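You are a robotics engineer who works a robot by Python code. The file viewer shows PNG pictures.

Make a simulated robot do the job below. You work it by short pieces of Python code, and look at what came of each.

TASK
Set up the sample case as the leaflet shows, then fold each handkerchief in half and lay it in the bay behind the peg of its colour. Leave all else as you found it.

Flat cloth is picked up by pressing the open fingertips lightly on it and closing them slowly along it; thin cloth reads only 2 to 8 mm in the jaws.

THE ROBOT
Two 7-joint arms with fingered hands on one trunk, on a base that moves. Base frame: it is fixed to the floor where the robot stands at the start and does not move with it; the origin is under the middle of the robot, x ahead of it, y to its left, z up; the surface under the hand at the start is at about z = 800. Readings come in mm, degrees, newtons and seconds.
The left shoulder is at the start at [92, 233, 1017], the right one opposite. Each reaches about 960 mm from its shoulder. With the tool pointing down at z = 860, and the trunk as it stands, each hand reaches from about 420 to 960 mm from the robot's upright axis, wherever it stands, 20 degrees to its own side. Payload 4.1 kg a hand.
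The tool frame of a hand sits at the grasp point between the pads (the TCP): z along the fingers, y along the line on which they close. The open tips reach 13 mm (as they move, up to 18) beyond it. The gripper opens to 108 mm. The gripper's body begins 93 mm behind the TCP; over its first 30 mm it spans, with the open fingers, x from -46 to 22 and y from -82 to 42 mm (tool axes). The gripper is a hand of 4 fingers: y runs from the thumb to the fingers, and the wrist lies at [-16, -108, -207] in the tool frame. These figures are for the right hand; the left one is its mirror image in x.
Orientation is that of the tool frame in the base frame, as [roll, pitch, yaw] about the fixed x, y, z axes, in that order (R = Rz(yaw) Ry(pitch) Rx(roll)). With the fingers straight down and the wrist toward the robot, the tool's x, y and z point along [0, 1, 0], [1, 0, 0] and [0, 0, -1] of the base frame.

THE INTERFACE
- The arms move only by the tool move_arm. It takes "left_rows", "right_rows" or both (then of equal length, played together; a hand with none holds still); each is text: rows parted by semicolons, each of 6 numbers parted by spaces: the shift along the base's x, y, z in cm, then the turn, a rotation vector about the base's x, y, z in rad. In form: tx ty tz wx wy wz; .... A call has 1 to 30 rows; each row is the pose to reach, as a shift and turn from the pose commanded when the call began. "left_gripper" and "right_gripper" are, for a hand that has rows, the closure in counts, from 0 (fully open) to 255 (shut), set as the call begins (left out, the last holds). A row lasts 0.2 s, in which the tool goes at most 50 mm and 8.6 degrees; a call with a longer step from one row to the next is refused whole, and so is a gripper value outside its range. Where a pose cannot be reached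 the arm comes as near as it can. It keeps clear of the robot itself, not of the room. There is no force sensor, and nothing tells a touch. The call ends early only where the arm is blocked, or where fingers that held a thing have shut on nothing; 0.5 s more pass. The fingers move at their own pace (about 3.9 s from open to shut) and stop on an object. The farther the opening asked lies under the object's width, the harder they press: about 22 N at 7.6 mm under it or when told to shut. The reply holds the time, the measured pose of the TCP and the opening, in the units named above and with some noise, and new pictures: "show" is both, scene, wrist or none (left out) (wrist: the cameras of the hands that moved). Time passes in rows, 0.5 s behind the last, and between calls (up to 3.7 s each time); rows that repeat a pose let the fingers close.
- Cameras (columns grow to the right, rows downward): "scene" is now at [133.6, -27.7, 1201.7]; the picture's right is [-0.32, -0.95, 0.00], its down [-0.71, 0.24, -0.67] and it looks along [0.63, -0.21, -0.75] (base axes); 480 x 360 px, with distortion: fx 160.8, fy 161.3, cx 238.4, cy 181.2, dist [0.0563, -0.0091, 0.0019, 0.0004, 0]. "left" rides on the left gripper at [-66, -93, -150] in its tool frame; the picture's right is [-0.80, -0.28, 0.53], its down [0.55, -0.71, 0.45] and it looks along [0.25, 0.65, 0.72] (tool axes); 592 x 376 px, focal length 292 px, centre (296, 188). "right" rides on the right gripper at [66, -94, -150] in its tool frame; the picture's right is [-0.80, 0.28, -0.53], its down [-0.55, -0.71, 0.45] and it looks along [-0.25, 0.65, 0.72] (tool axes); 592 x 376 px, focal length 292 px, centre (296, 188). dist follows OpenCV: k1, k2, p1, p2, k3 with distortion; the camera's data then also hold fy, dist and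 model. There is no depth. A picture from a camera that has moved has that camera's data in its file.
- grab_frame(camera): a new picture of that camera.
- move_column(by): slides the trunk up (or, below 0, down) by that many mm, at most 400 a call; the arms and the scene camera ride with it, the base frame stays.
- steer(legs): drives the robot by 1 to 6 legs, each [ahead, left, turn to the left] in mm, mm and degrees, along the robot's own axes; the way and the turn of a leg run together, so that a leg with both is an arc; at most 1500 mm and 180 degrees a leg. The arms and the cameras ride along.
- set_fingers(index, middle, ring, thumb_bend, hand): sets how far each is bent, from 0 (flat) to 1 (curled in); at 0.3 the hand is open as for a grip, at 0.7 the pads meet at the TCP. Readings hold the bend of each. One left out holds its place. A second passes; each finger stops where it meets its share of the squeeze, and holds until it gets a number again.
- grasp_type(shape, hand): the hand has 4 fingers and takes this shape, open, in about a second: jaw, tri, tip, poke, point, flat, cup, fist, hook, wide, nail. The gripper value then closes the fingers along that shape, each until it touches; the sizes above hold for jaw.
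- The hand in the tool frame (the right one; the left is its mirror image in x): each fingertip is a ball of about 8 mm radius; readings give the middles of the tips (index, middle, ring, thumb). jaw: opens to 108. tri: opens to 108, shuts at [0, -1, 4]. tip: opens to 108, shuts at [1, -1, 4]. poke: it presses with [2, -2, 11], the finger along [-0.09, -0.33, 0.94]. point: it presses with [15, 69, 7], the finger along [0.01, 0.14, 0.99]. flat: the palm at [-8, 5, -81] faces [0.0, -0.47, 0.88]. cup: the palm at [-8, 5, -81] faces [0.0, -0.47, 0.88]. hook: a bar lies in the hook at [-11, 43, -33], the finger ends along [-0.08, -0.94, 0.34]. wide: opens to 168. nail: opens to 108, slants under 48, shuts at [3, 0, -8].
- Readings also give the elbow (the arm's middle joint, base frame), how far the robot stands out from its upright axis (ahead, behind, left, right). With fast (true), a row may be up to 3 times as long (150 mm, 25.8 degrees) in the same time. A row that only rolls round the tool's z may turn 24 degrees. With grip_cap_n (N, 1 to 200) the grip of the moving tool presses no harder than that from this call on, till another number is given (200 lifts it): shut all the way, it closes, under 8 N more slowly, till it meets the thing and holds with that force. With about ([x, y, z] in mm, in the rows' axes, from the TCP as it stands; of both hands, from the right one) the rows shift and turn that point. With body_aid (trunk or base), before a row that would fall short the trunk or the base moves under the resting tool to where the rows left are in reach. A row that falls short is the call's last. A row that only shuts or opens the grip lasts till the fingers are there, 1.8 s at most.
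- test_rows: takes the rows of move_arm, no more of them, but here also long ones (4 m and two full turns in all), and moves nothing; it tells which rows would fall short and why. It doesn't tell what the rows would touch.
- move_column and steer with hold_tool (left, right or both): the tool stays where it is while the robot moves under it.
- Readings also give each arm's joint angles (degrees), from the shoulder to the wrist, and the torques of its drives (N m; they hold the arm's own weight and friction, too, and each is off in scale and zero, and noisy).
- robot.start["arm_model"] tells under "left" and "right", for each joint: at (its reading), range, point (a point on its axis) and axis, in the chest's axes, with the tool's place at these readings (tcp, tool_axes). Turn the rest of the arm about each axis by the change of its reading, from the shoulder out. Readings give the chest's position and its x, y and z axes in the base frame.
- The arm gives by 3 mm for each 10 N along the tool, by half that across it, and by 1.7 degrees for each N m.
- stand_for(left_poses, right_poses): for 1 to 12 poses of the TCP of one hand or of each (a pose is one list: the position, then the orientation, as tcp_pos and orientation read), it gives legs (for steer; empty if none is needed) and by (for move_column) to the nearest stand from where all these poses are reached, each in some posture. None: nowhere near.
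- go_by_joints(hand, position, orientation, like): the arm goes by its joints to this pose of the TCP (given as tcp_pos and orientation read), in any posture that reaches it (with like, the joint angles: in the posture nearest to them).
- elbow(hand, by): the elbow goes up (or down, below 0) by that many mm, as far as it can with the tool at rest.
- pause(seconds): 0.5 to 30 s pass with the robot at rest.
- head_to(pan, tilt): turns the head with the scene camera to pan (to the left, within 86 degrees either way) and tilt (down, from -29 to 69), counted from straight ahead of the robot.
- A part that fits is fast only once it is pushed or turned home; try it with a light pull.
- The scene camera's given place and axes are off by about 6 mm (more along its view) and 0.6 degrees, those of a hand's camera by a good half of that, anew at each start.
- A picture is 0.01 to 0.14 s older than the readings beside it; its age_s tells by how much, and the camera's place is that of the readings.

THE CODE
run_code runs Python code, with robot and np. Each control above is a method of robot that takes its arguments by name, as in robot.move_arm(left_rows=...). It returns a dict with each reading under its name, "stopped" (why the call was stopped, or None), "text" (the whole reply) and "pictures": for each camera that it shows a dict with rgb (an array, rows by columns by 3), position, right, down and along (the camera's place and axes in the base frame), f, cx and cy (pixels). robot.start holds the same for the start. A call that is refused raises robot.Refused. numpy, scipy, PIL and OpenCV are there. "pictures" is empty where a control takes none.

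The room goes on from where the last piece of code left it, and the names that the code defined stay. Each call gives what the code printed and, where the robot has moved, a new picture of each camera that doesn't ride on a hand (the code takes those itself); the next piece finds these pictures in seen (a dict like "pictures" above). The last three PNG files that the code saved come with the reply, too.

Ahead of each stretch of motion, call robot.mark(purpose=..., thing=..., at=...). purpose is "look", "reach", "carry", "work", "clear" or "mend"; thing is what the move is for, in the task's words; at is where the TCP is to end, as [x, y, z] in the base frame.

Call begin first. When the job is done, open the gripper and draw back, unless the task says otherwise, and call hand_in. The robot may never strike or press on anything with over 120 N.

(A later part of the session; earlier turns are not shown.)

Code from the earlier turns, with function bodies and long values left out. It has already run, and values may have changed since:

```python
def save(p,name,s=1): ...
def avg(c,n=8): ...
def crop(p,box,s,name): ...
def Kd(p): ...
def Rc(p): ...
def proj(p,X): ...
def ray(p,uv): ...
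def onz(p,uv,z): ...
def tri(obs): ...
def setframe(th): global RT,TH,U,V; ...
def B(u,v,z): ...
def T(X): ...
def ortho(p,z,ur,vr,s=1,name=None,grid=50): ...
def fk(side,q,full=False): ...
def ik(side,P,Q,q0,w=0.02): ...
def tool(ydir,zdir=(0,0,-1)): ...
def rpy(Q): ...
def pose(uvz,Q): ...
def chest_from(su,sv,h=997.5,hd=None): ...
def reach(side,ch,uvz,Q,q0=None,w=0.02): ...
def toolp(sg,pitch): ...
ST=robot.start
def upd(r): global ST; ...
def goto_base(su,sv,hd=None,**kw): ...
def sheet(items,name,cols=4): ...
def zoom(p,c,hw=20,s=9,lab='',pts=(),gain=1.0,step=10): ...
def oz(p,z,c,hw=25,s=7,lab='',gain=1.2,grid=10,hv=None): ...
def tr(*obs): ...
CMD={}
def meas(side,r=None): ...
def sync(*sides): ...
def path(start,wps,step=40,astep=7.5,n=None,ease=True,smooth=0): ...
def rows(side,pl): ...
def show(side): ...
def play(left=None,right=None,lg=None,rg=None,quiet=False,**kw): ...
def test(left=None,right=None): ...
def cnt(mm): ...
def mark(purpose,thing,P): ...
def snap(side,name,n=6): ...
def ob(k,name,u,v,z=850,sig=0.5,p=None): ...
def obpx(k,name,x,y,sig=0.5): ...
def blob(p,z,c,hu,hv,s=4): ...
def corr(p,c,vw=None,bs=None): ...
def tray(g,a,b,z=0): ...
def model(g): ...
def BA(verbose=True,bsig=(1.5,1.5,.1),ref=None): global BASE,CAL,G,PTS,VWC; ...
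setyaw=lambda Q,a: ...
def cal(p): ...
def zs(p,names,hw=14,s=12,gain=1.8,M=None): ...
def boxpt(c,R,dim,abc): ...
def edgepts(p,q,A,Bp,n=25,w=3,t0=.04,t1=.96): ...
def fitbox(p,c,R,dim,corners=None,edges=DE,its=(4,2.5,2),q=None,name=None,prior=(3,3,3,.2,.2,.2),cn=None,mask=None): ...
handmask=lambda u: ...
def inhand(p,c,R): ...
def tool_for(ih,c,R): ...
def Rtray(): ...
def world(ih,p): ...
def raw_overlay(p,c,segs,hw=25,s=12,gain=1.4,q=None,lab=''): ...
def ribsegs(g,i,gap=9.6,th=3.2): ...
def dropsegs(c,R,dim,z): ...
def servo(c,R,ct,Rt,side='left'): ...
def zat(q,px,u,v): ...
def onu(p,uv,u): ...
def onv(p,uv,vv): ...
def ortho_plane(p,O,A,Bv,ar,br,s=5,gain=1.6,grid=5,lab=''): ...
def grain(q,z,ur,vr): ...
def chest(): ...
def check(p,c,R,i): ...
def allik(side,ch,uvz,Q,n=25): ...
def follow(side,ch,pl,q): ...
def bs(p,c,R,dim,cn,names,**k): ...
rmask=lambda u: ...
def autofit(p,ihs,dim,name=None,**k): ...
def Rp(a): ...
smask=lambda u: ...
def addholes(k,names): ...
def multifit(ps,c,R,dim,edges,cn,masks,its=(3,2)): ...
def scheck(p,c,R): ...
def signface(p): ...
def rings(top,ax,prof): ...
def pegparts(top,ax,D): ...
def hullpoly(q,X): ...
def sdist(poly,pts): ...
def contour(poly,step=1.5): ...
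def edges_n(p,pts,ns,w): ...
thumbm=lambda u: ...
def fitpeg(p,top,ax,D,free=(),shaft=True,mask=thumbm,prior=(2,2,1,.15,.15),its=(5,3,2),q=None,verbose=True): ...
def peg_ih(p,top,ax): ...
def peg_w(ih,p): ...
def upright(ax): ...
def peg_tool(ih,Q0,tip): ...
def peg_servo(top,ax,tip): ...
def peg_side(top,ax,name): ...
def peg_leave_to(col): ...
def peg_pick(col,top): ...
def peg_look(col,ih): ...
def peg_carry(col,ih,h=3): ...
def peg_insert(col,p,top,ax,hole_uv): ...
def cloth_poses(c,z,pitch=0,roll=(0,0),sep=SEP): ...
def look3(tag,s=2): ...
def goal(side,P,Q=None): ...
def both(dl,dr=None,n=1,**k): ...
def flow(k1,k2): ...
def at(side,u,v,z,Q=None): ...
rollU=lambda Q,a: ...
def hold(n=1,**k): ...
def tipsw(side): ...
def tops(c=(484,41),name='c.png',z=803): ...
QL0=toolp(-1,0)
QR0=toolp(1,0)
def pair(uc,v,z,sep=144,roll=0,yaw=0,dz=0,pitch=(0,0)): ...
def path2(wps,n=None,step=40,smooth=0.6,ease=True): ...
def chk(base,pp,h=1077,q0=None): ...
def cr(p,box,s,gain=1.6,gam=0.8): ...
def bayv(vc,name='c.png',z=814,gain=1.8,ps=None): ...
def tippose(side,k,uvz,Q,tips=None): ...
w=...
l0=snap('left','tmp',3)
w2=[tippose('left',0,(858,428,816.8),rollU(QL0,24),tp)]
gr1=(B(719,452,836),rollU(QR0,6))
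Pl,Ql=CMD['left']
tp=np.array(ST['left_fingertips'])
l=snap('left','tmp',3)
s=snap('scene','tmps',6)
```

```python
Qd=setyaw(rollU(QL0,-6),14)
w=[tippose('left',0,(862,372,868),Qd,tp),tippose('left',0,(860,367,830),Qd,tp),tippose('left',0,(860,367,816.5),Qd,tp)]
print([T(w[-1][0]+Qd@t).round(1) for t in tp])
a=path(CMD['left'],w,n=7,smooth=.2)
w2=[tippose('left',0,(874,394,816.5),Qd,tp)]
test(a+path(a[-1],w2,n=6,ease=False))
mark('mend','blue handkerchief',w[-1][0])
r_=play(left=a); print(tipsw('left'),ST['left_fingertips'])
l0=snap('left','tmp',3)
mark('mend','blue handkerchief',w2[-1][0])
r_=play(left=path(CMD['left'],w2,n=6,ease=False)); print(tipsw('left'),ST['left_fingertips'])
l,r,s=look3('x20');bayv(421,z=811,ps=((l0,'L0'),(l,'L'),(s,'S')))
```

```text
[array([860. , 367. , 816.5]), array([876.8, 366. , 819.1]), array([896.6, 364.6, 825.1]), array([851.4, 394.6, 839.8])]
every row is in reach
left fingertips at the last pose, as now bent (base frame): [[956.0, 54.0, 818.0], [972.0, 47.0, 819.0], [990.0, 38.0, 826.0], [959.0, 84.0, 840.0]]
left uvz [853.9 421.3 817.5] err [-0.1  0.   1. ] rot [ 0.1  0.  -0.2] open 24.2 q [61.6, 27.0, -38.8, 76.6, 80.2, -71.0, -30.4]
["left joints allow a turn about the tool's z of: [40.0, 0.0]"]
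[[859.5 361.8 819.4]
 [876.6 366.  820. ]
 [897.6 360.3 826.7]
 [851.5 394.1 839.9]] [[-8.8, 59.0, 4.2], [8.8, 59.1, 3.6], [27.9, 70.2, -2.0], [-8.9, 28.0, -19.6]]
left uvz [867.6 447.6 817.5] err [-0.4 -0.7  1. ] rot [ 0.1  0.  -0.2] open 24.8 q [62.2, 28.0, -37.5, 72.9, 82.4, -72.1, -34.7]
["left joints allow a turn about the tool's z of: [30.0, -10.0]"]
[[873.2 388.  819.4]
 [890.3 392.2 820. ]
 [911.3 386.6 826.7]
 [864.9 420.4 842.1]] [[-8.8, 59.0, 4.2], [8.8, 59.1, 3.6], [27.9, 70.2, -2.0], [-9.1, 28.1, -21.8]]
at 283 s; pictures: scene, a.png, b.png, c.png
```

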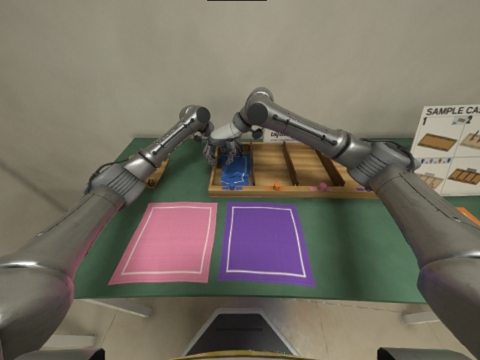

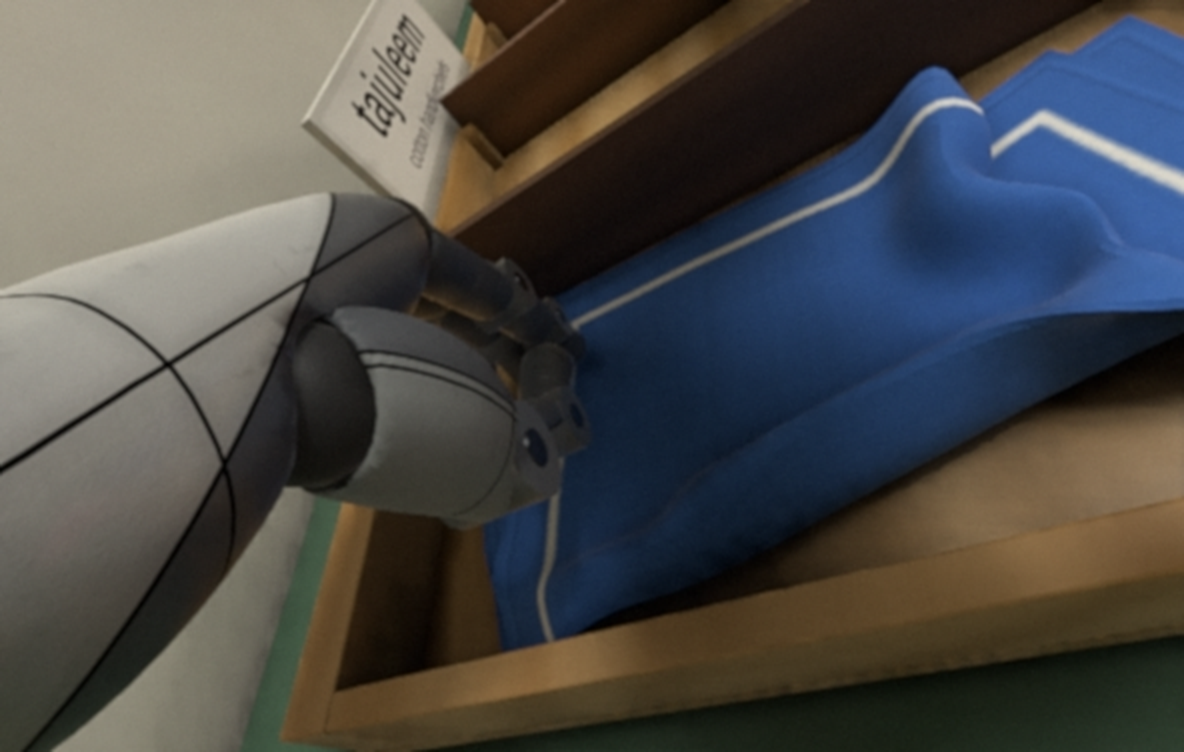

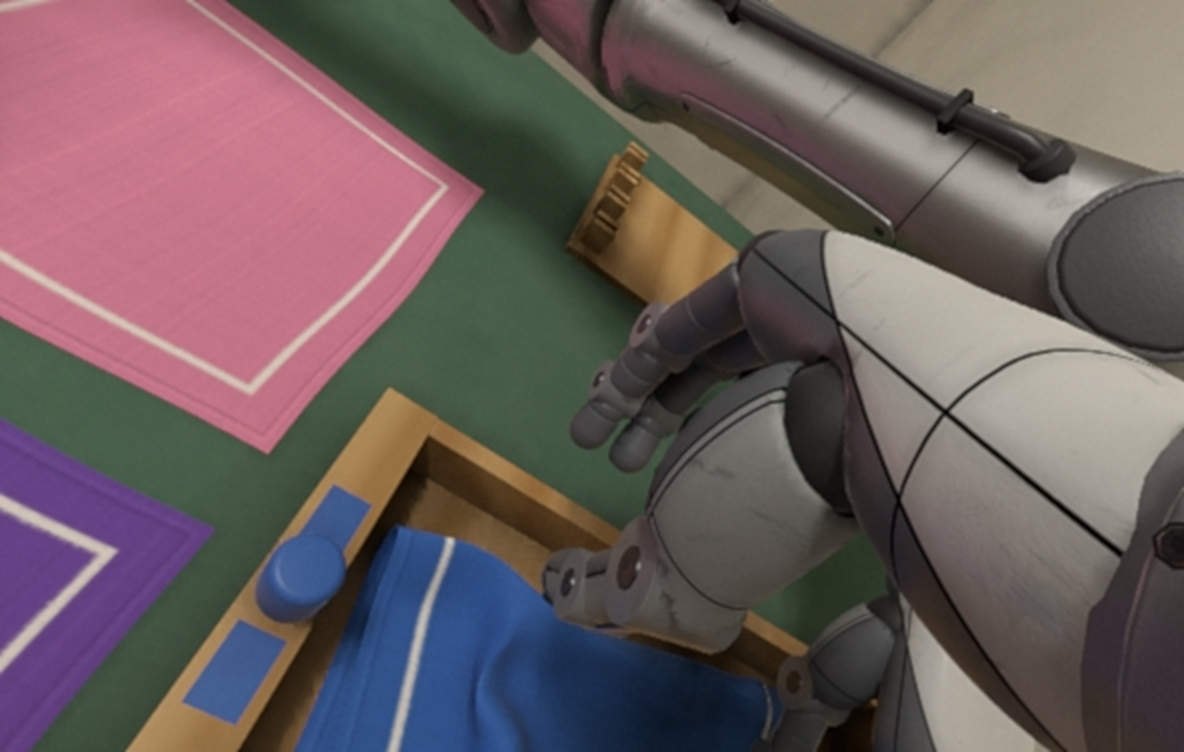

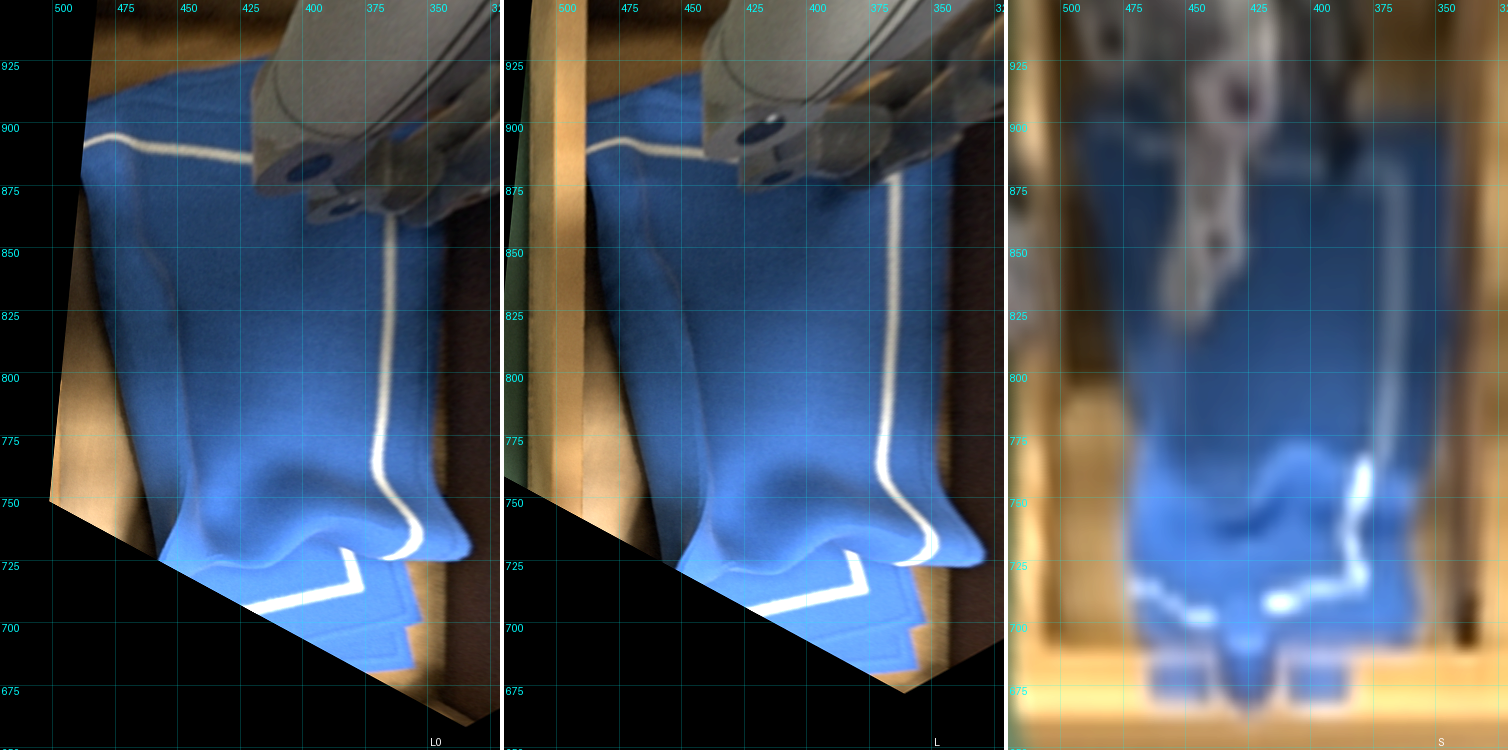

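```python
tp=np.array(ST['left_fingertips'])
w=[tippose('left',0,(861,364,819.5),Qd,tp),tippose('left',0,(860,363,815.0),Qd,tp)]
mark('mend','blue handkerchief',w[-1][0])
r_=play(left=path(CMD['left'],w,n=4)); print(tipsw('left'),ST['left_fingertips'])
w2=[tippose('left',0,(873,390,815.0),Qd,tp)]
mark('mend','blue handkerchief',w2[-1][0])
r_=play(left=path(CMD['left'],w2,n=6,ease=False)); print(tipsw('left'),ST['left_fingertips'])
l,r,s=look3('x21');bayv(421,z=810)
```

```text
left uvz [854.2 422.  814.5] err [-0.  -0.4  1.5] rot [ 0.  -0.1 -0.2] open 24.5 q [61.3, 26.8, -38.6, 76.4, 80.0, -71.0, -30.7]
["left joints allow a turn about the tool's z of: [40.0, 0.0]"]
[[859.7 362.5 816.5]
 [876.8 366.7 817.1]
 [897.9 361.1 823.9]
 [851.9 394.1 839.2]] [[-8.8, 59.0, 4.2], [8.8, 59.1, 3.6], [27.9, 70.2, -2.0], [-8.8, 29.0, -21.8]]
left uvz [867.1 449.5 814.2] err [-0.1  0.   1.2] rot [-0.2 -0.1  0.1] open 26.0 q [61.6, 28.1, -37.2, 73.2, 82.0, -71.8, -34.6]
["left joints allow a turn about the tool's z of: [30.0, -10.0]"]
[[873.  390.  816.4]
 [890.6 393.  816.8]
 [911.1 388.8 823.8]
 [863.8 421.2 840.6]] [[-8.8, 59.0, 4.2], [9.0, 60.4, 3.9], [27.9, 70.2, -2.0], [-10.1, 29.3, -23.4]]
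at 286 s; pictures: scene, a.png, b.png, c.png
```

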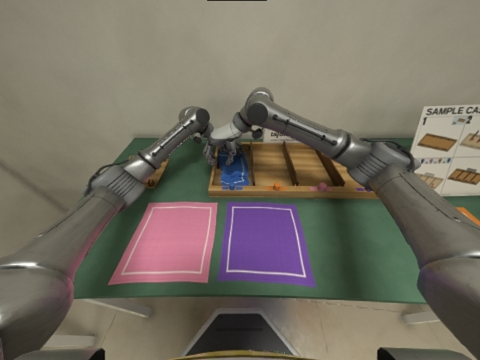

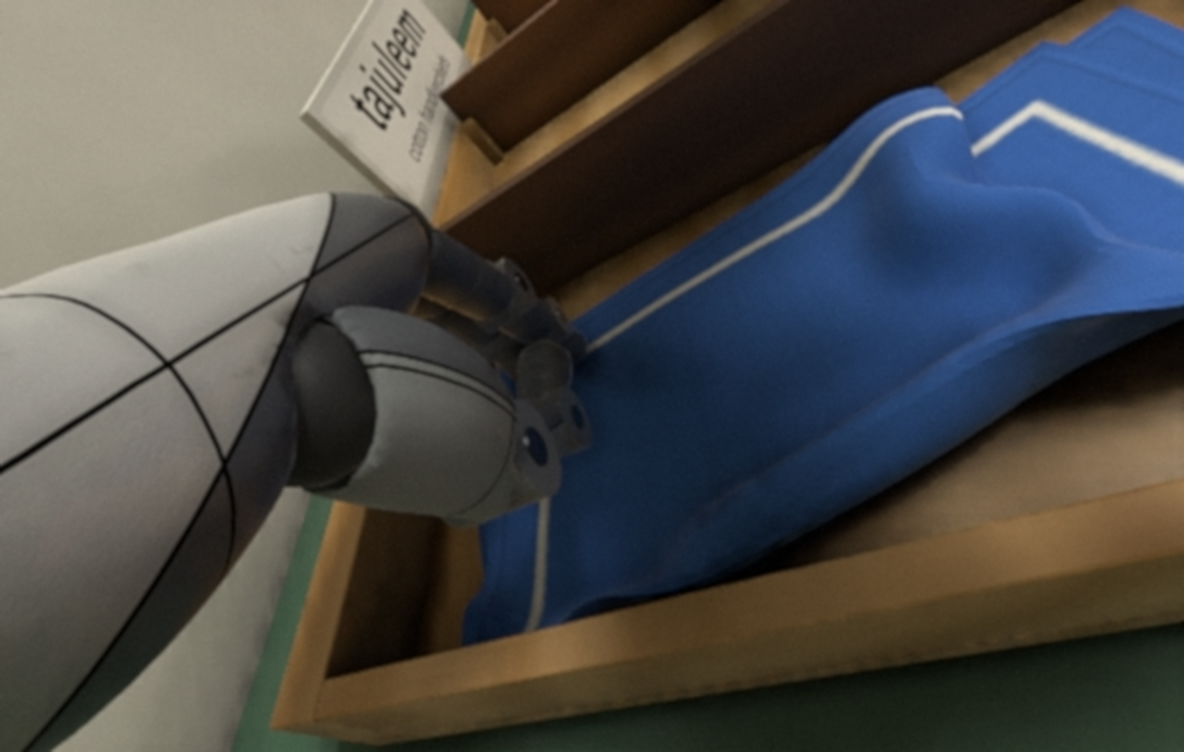

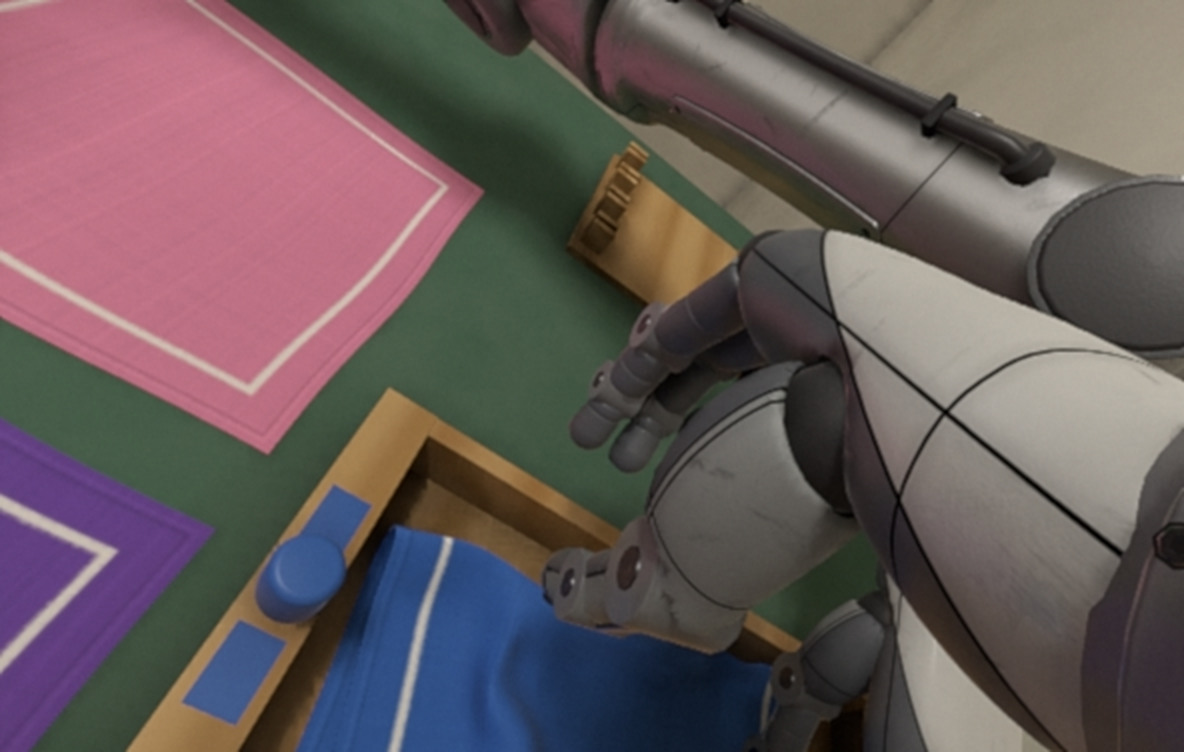

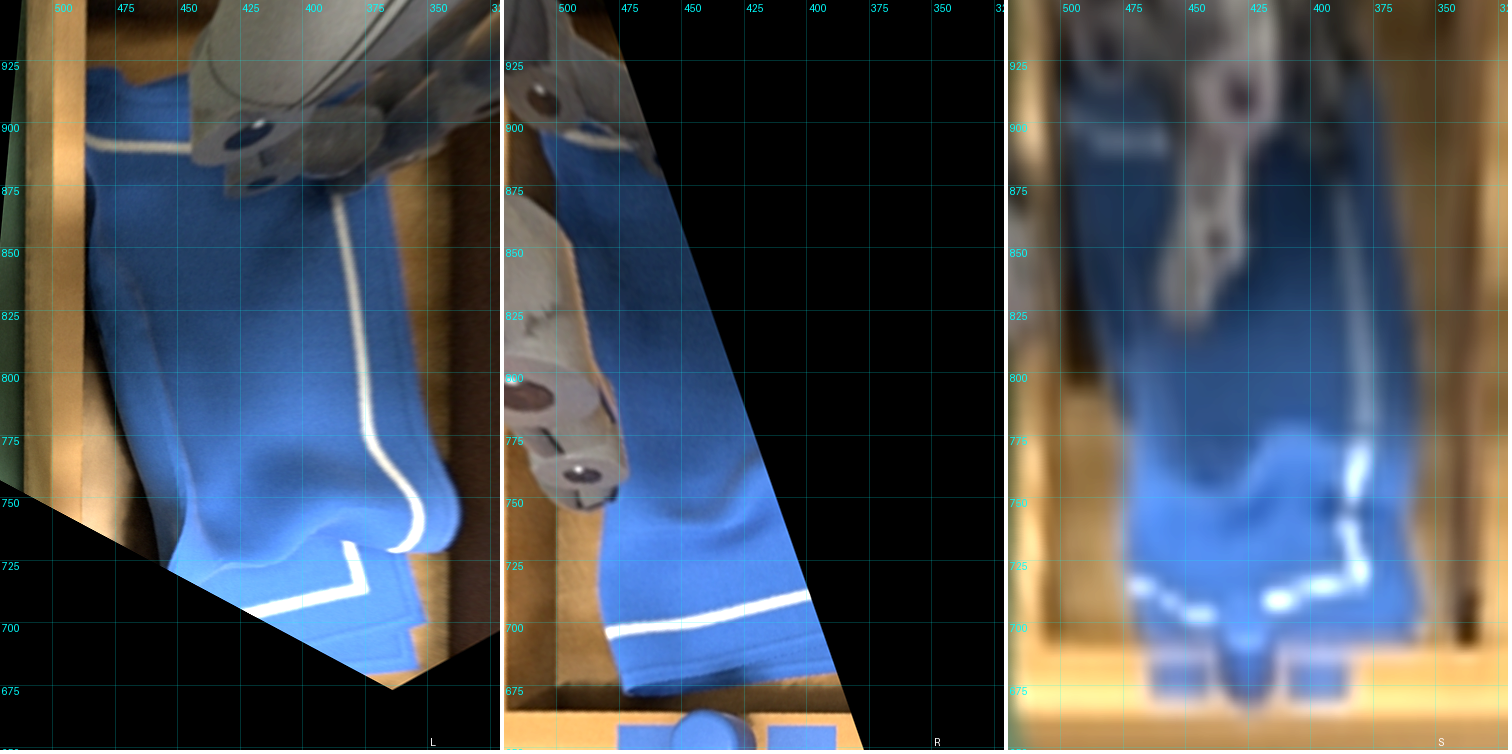

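```python
w2=[tippose('left',0,(886,406,815.0),Qd,tp)]
mark('mend','blue handkerchief',w2[-1][0])
r_=play(left=path(CMD['left'],w2,n=5,ease=False)); print(tipsw('left'),ST['left_fingertips'])
l,r,s=look3('x22');bayv(421,z=810)
```

```text
left uvz [880.2 465.  814.2] err [-0.  -0.5  1.2] rot [-0.2 -0.1  0.1] open 24.2 q [62.8, 28.1, -36.4, 68.9, 83.5, -72.5, -38.3]
["left joints allow a turn about the tool's z of: [30.0, -20.0]"]
[[886.1 405.6 816.4]
 [903.7 408.6 816.8]
 [924.2 404.3 823.8]
 [877.5 436.7 838.2]] [[-8.8, 59.0, 4.2], [9.0, 60.4, 3.9], [27.9, 70.2, -2.0], [-9.5, 29.3, -21.0]]
at 287 s; pictures: scene, a.png, b.png, c.png
```

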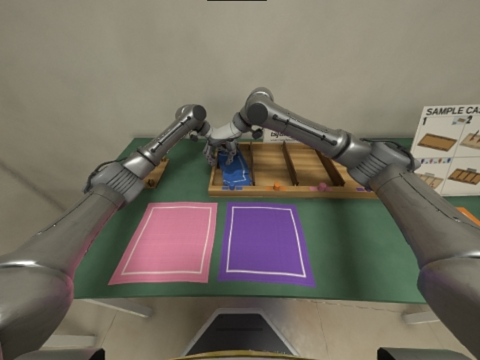

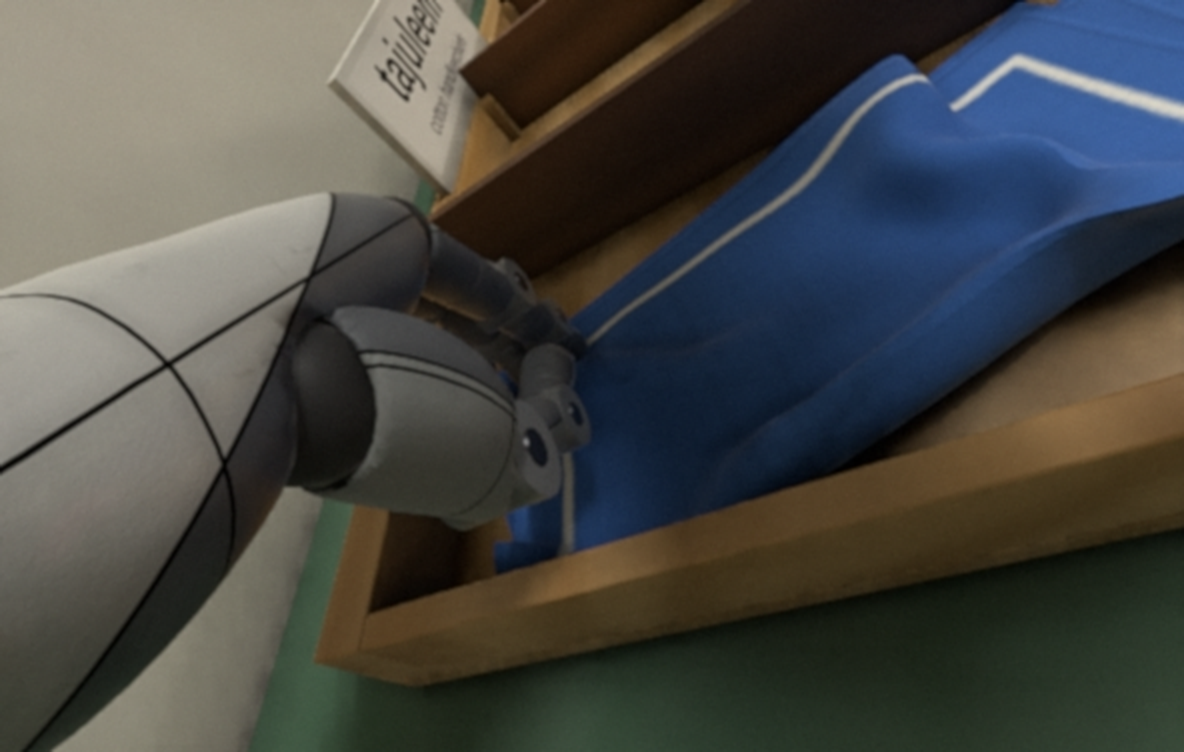

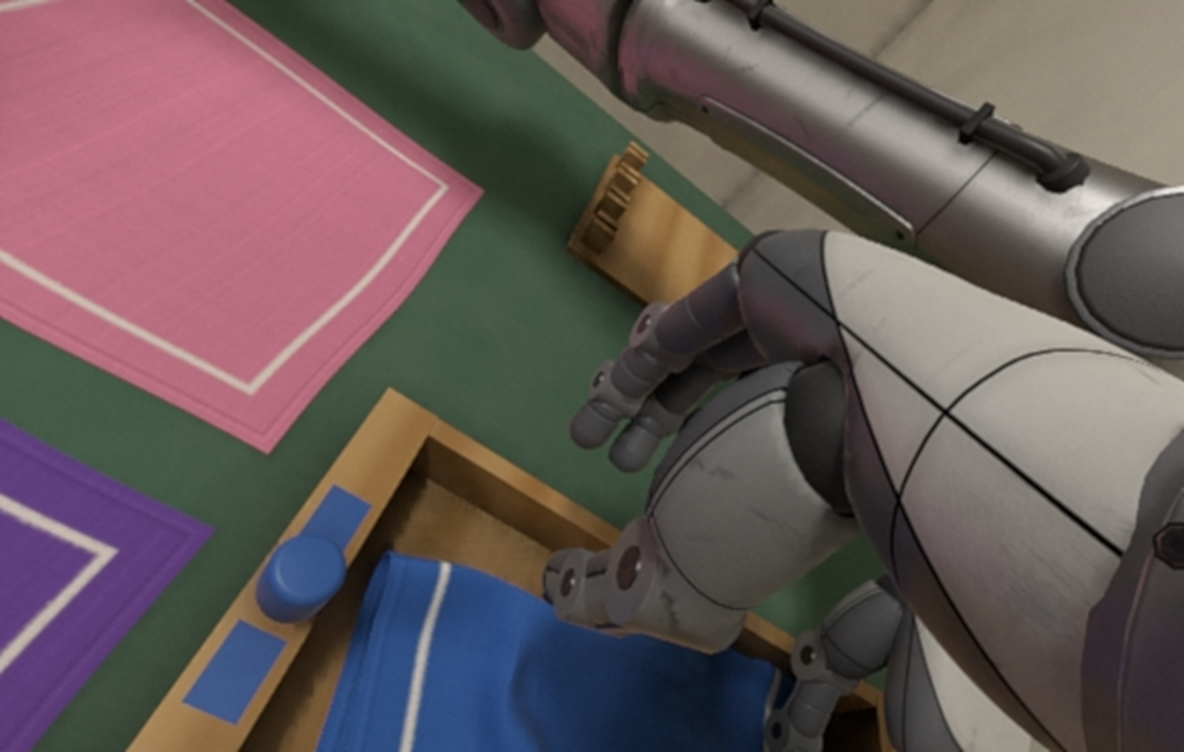

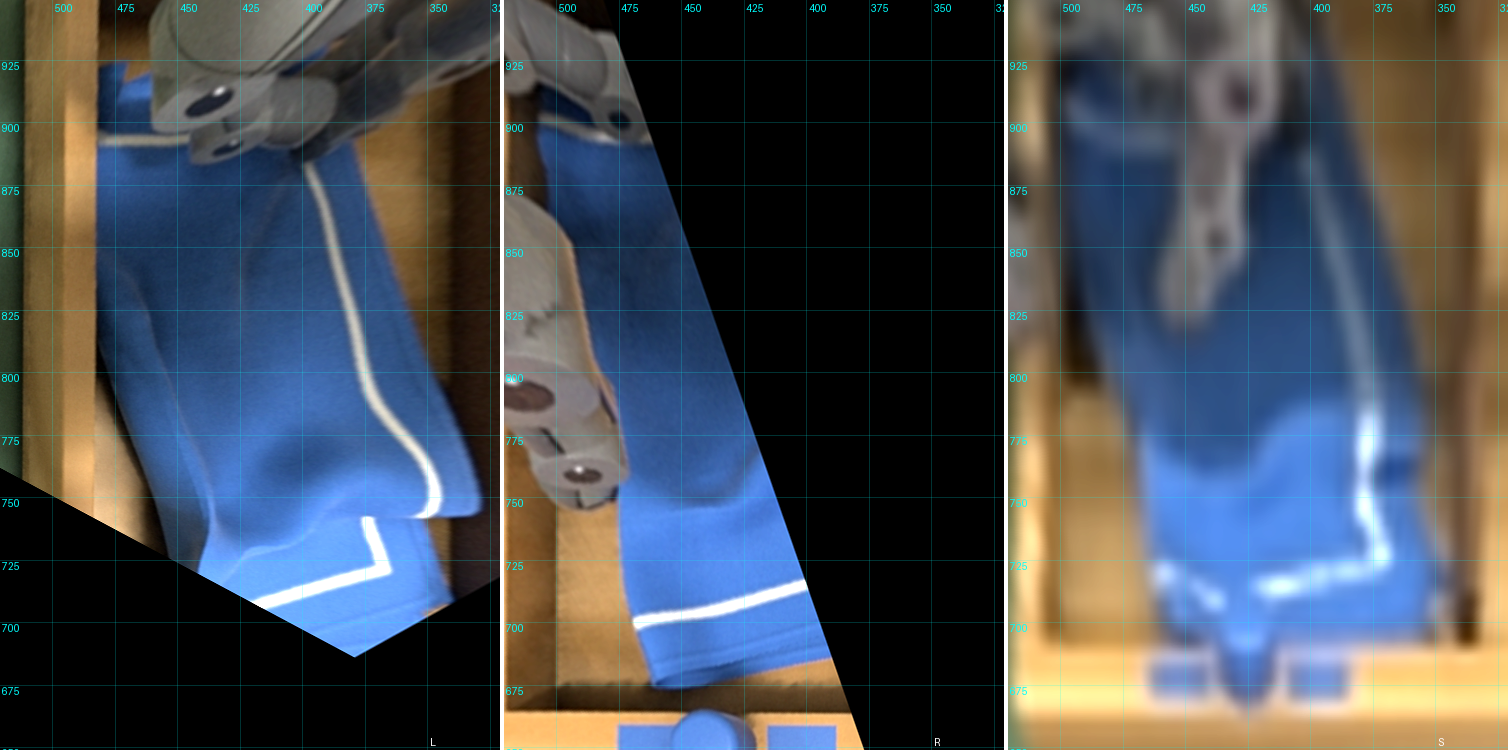

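```python
P,Q=CMD['left']
g=(B(885,462,885),rollU(QL0,10))
mark('look','blue handkerchief',g[0])
r_=play(left=path(CMD['left'],[(P+B(-2,0,20),Q),g],n=5,smooth=.3))
l,r,s=look3('x23');bayv(421,z=810)
```

```text
left uvz [885.3 461.2 885.2] err [ 0.3 -0.8  0.2] rot [-0.1  0.2 -0.1] open 24.2 q [79.6, 22.4, -42.4, 51.5, 85.6, -89.7, -50.0]
["left joints allow a turn about the tool's z of: [10.0, -60.0]"]
at 290 s; pictures: scene, a.png, b.png, c.png
```

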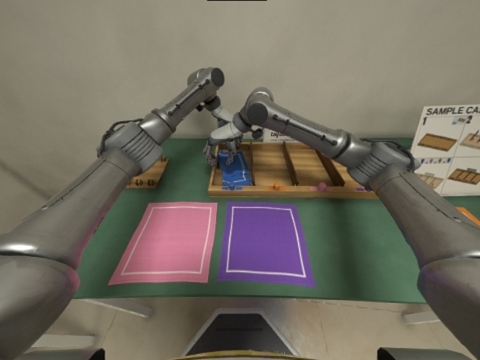

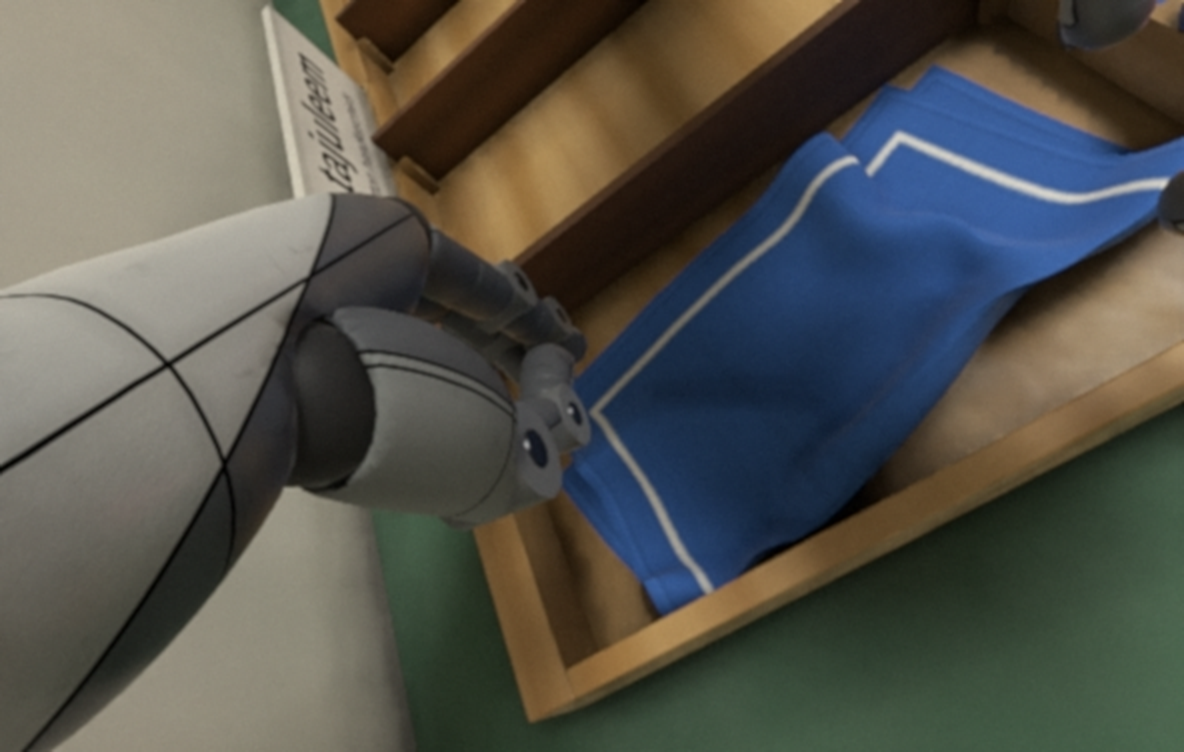

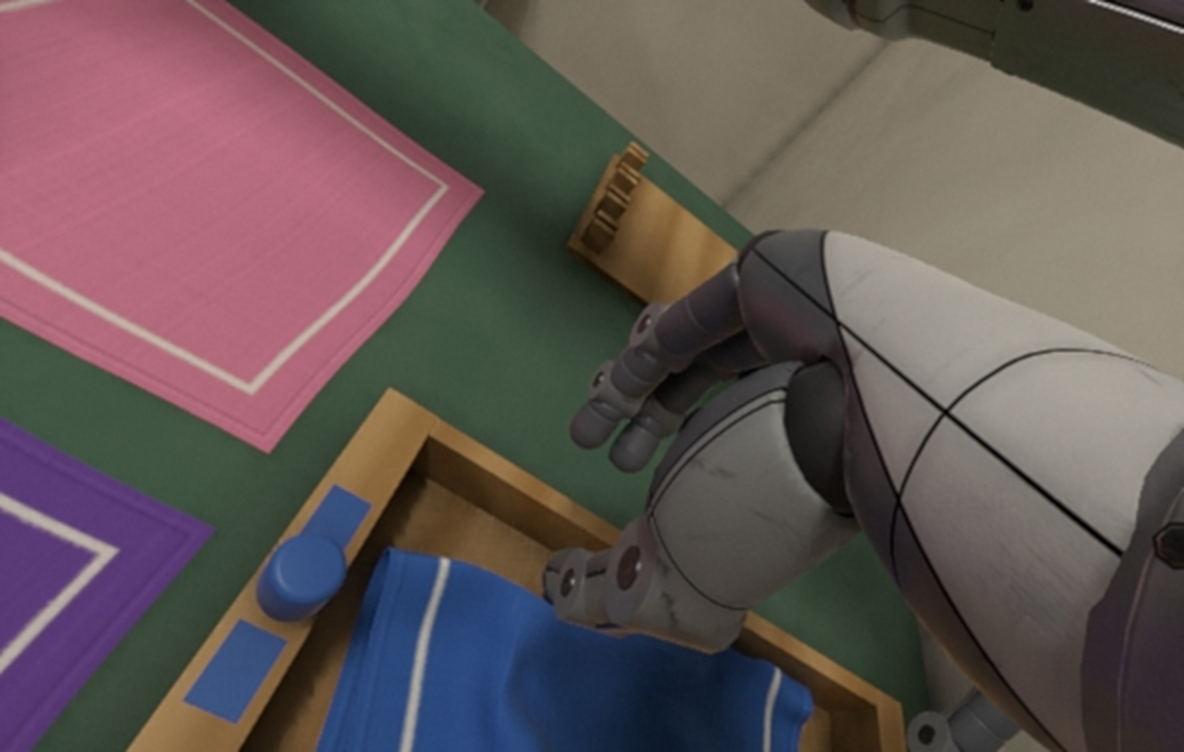

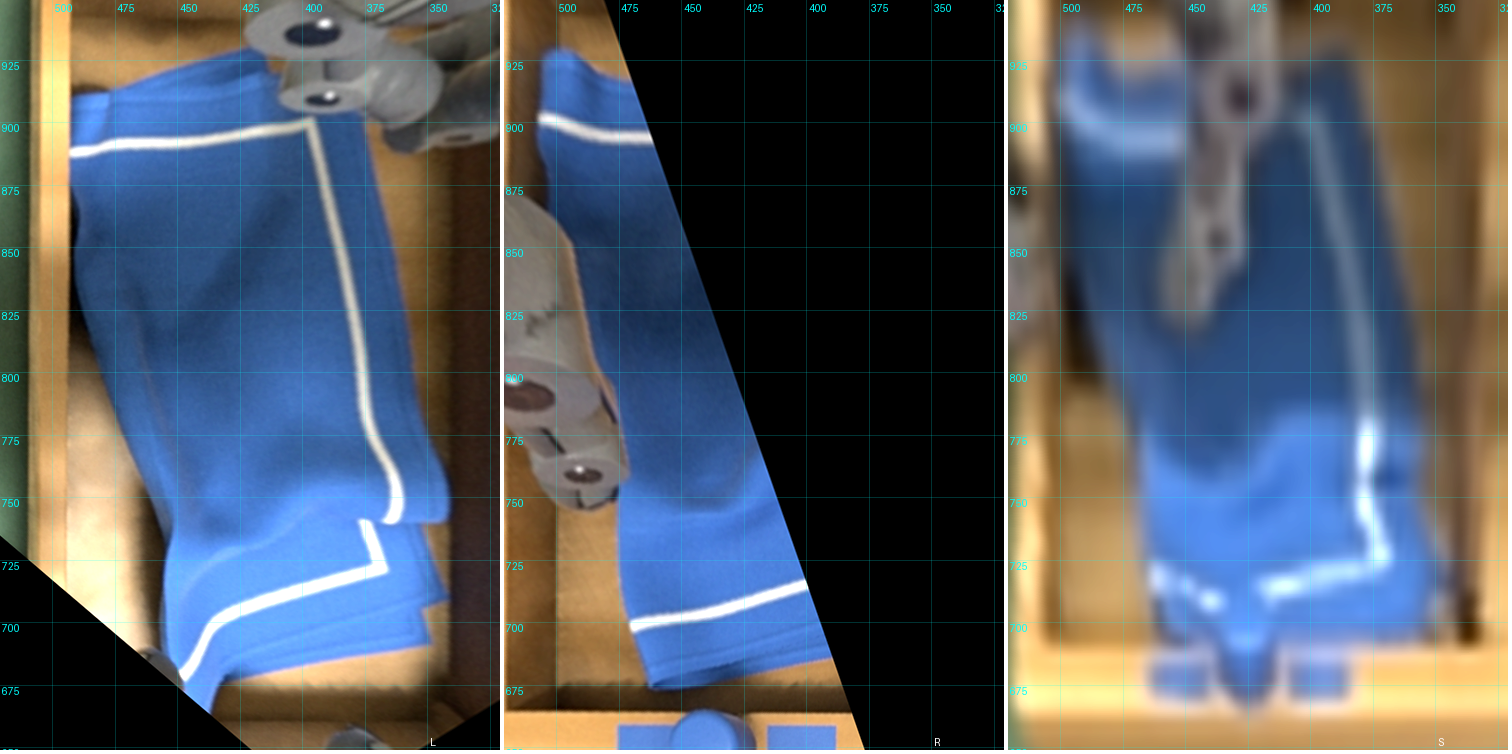

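```python
tp=np.array(ST['left_fingertips'])
w=[tippose('left',0,(880,379,835),Qd,tp),tippose('left',0,(880,377,815.0),Qd,tp)]
mark('mend','blue handkerchief',w[-1][0])
r_=play(left=path(CMD['left'],w,n=6,smooth=.2)); print(tipsw('left'),ST['left_fingertips'])
w2=[tippose('left',0,(880,401,815.0),Qd,tp)]
r_=play(left=path(CMD['left'],w2,n=5,ease=False)); print(tipsw('left'))
l0=snap('left','tmp',3)
w3=[tippose('left',0,(876,406,824),Qd,tp),tippose('left',0,(868,430,824),Qd,tp),tippose('left',0,(868,432,816),Qd,tp)]
mark('mend','blue handkerchief',w3[-1][0])
r_=play(left=path(CMD['left'],w3,n=6)); print(tipsw('left'))
Qe=setyaw(Qd,-10)
w4=[tippose('left',0,(872,394,816),Qe,tp)]
mark('mend','blue handkerchief',w4[-1][0])
r_=play(left=path(CMD['left'],w4,n=7,ease=False)); print(tipsw('left'))
l,r,s=look3('x24');bayv(421,z=810,ps=((l0,'L0'),(l,'L'),(s,'S')))
```

```text
left uvz [873.1 435.6 814. ] err [-1.2 -0.9  1. ] rot [-0.3 -0.1  0.1] open 25.1 q [63.1, 26.5, -38.0, 70.7, 82.1, -71.0, -35.0]
["left joints allow a turn about the tool's z of: [30.0, -10.0]"]
[[878.9 376.1 816.3]
 [897.8 379.8 817.2]
 [917.1 375.  823.7]
 [870.8 408.2 838.9]] [[-8.8, 59.0, 4.2], [10.4, 60.2, 3.4], [27.9, 70.2, -2.0], [-8.9, 28.6, -21.9]]
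left uvz [873.7 460.  813.6] err [-0.5 -0.5  0.6] rot [-0.3 -0.1  0. ] open 25.1 q [62.1, 28.5, -36.9, 71.1, 83.4, -72.0, -36.9]
["left joints allow a turn about the tool's z of: [30.0, -20.0]"]
[[879.5 400.5 815.9]
 [897.2 403.4 816.4]
 [917.6 399.2 823.3]
 [871.4 432.6 838.5]]
left uvz [861.7 491.2 814.8] err [-0.5 -0.3  0.8] rot [-0.2 -0.1  0. ] open 24.8 q [59.5, 32.1, -35.5, 75.7, 84.3, -73.4, -36.5]
["left joints allow a turn about the tool's z of: [40.0, -40.0]"]
[[867.5 431.7 817. ]
 [885.6 436.8 817.4]
 [905.6 430.5 824.4]
 [858.8 462.8 839.6]]
left uvz [875.5 453.4 814.7] err [-1.2 -0.2  0.7] rot [-0.3  0.3  0.2] open 25.4 q [66.2, 25.3, -36.1, 61.0, 89.1, -77.9, -50.3]
["left joints allow a turn about the tool's z of: [20.0, -30.0]"]
[[871.  393.8 817. ]
 [889.9 395.3 816.8]
 [908.5 386.  824.2]
 [868.7 426.7 839.1]]
at 296 s; pictures: scene, a.png, b.png, c.png
```

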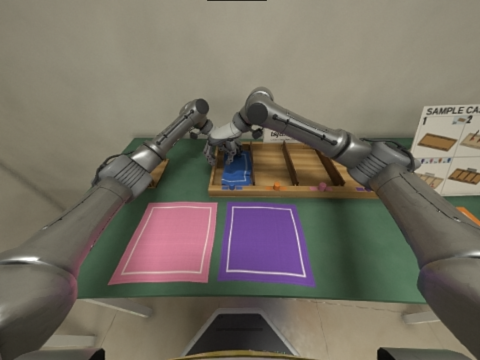

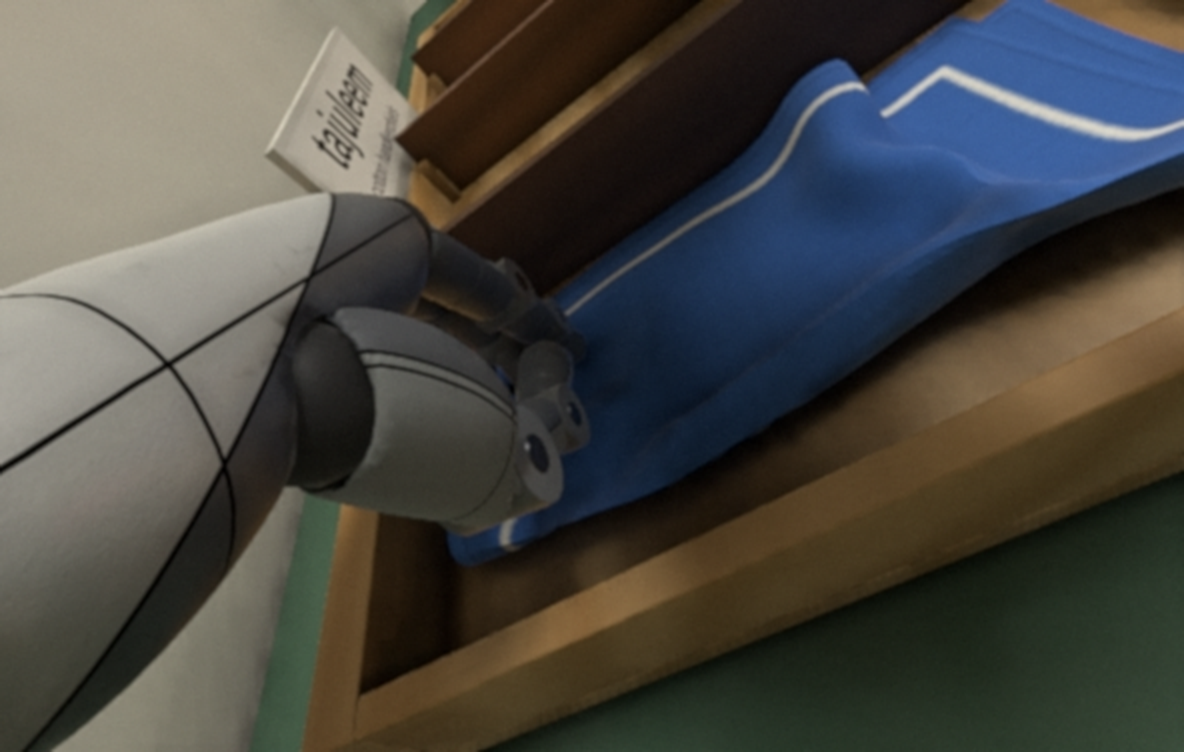

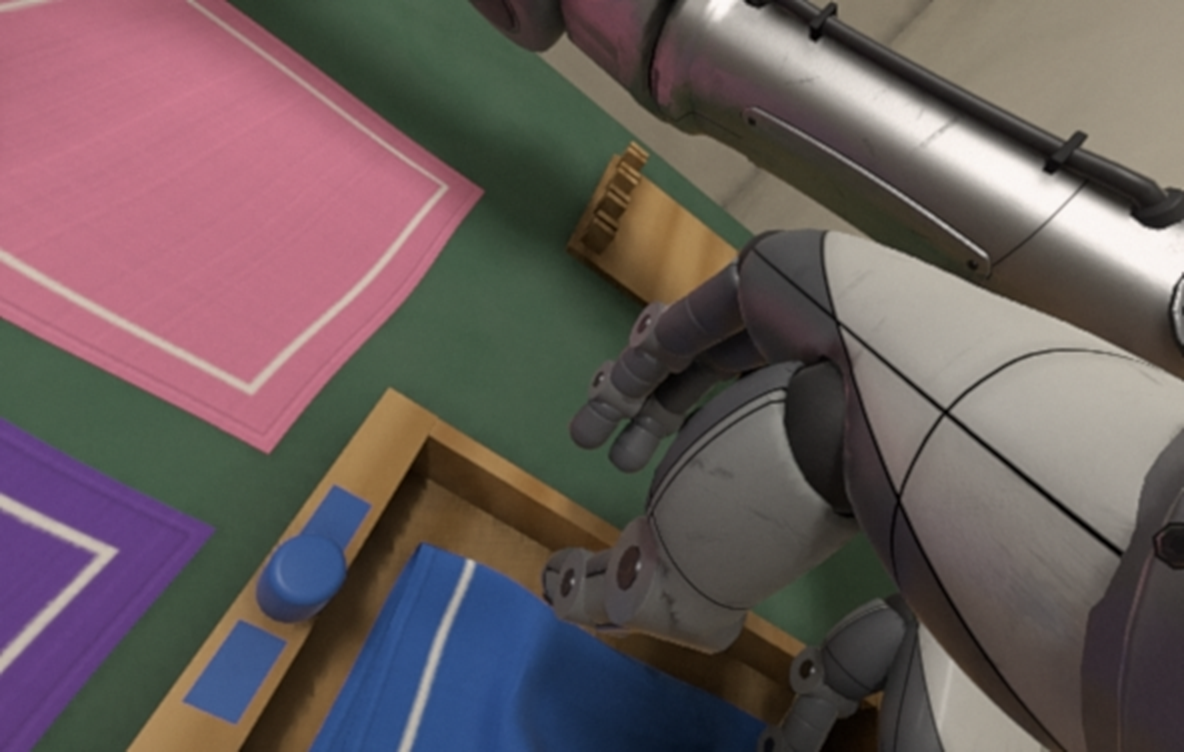

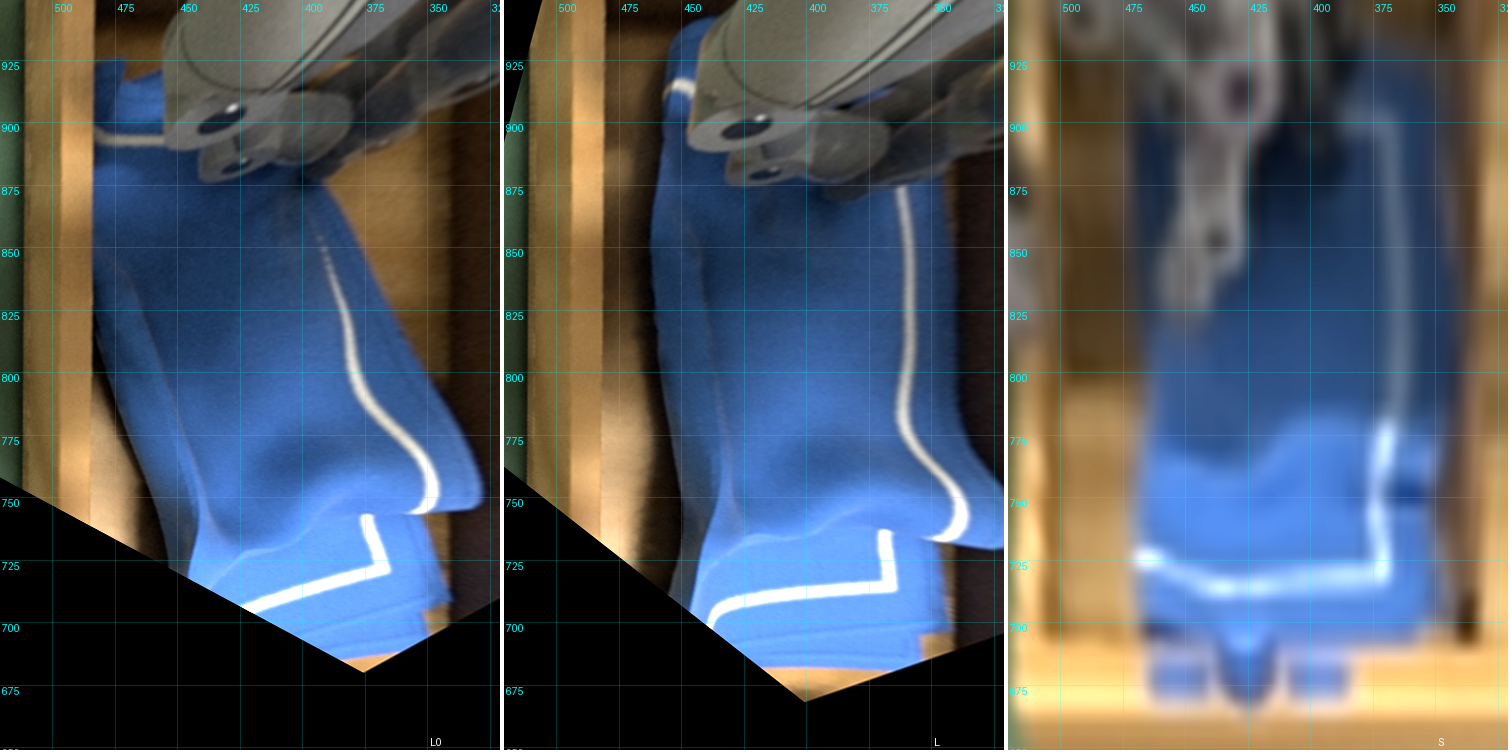

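```python
P,Q=CMD['left']
g=(B(885,455,900),rollU(QL0,10))
mark('clear','blue handkerchief',g[0])
r_=play(left=path(CMD['left'],[(P+B(0,1,25),Q),g],n=5,smooth=.3))
l,r,s=look3('x25');bayv(421,z=810)
```

```text
left uvz [885.4 454.9 900.1] err [ 0.4 -0.1  0.1] rot [-0.   0.2  0.1] open 25.4 q [81.1, 22.0, -42.0, 50.8, 85.7, -90.6, -49.3]
["left joints allow a turn about the tool's z of: [10.0, -60.0]"]
at 298 s; pictures: scene, a.png, b.png, c.png
```

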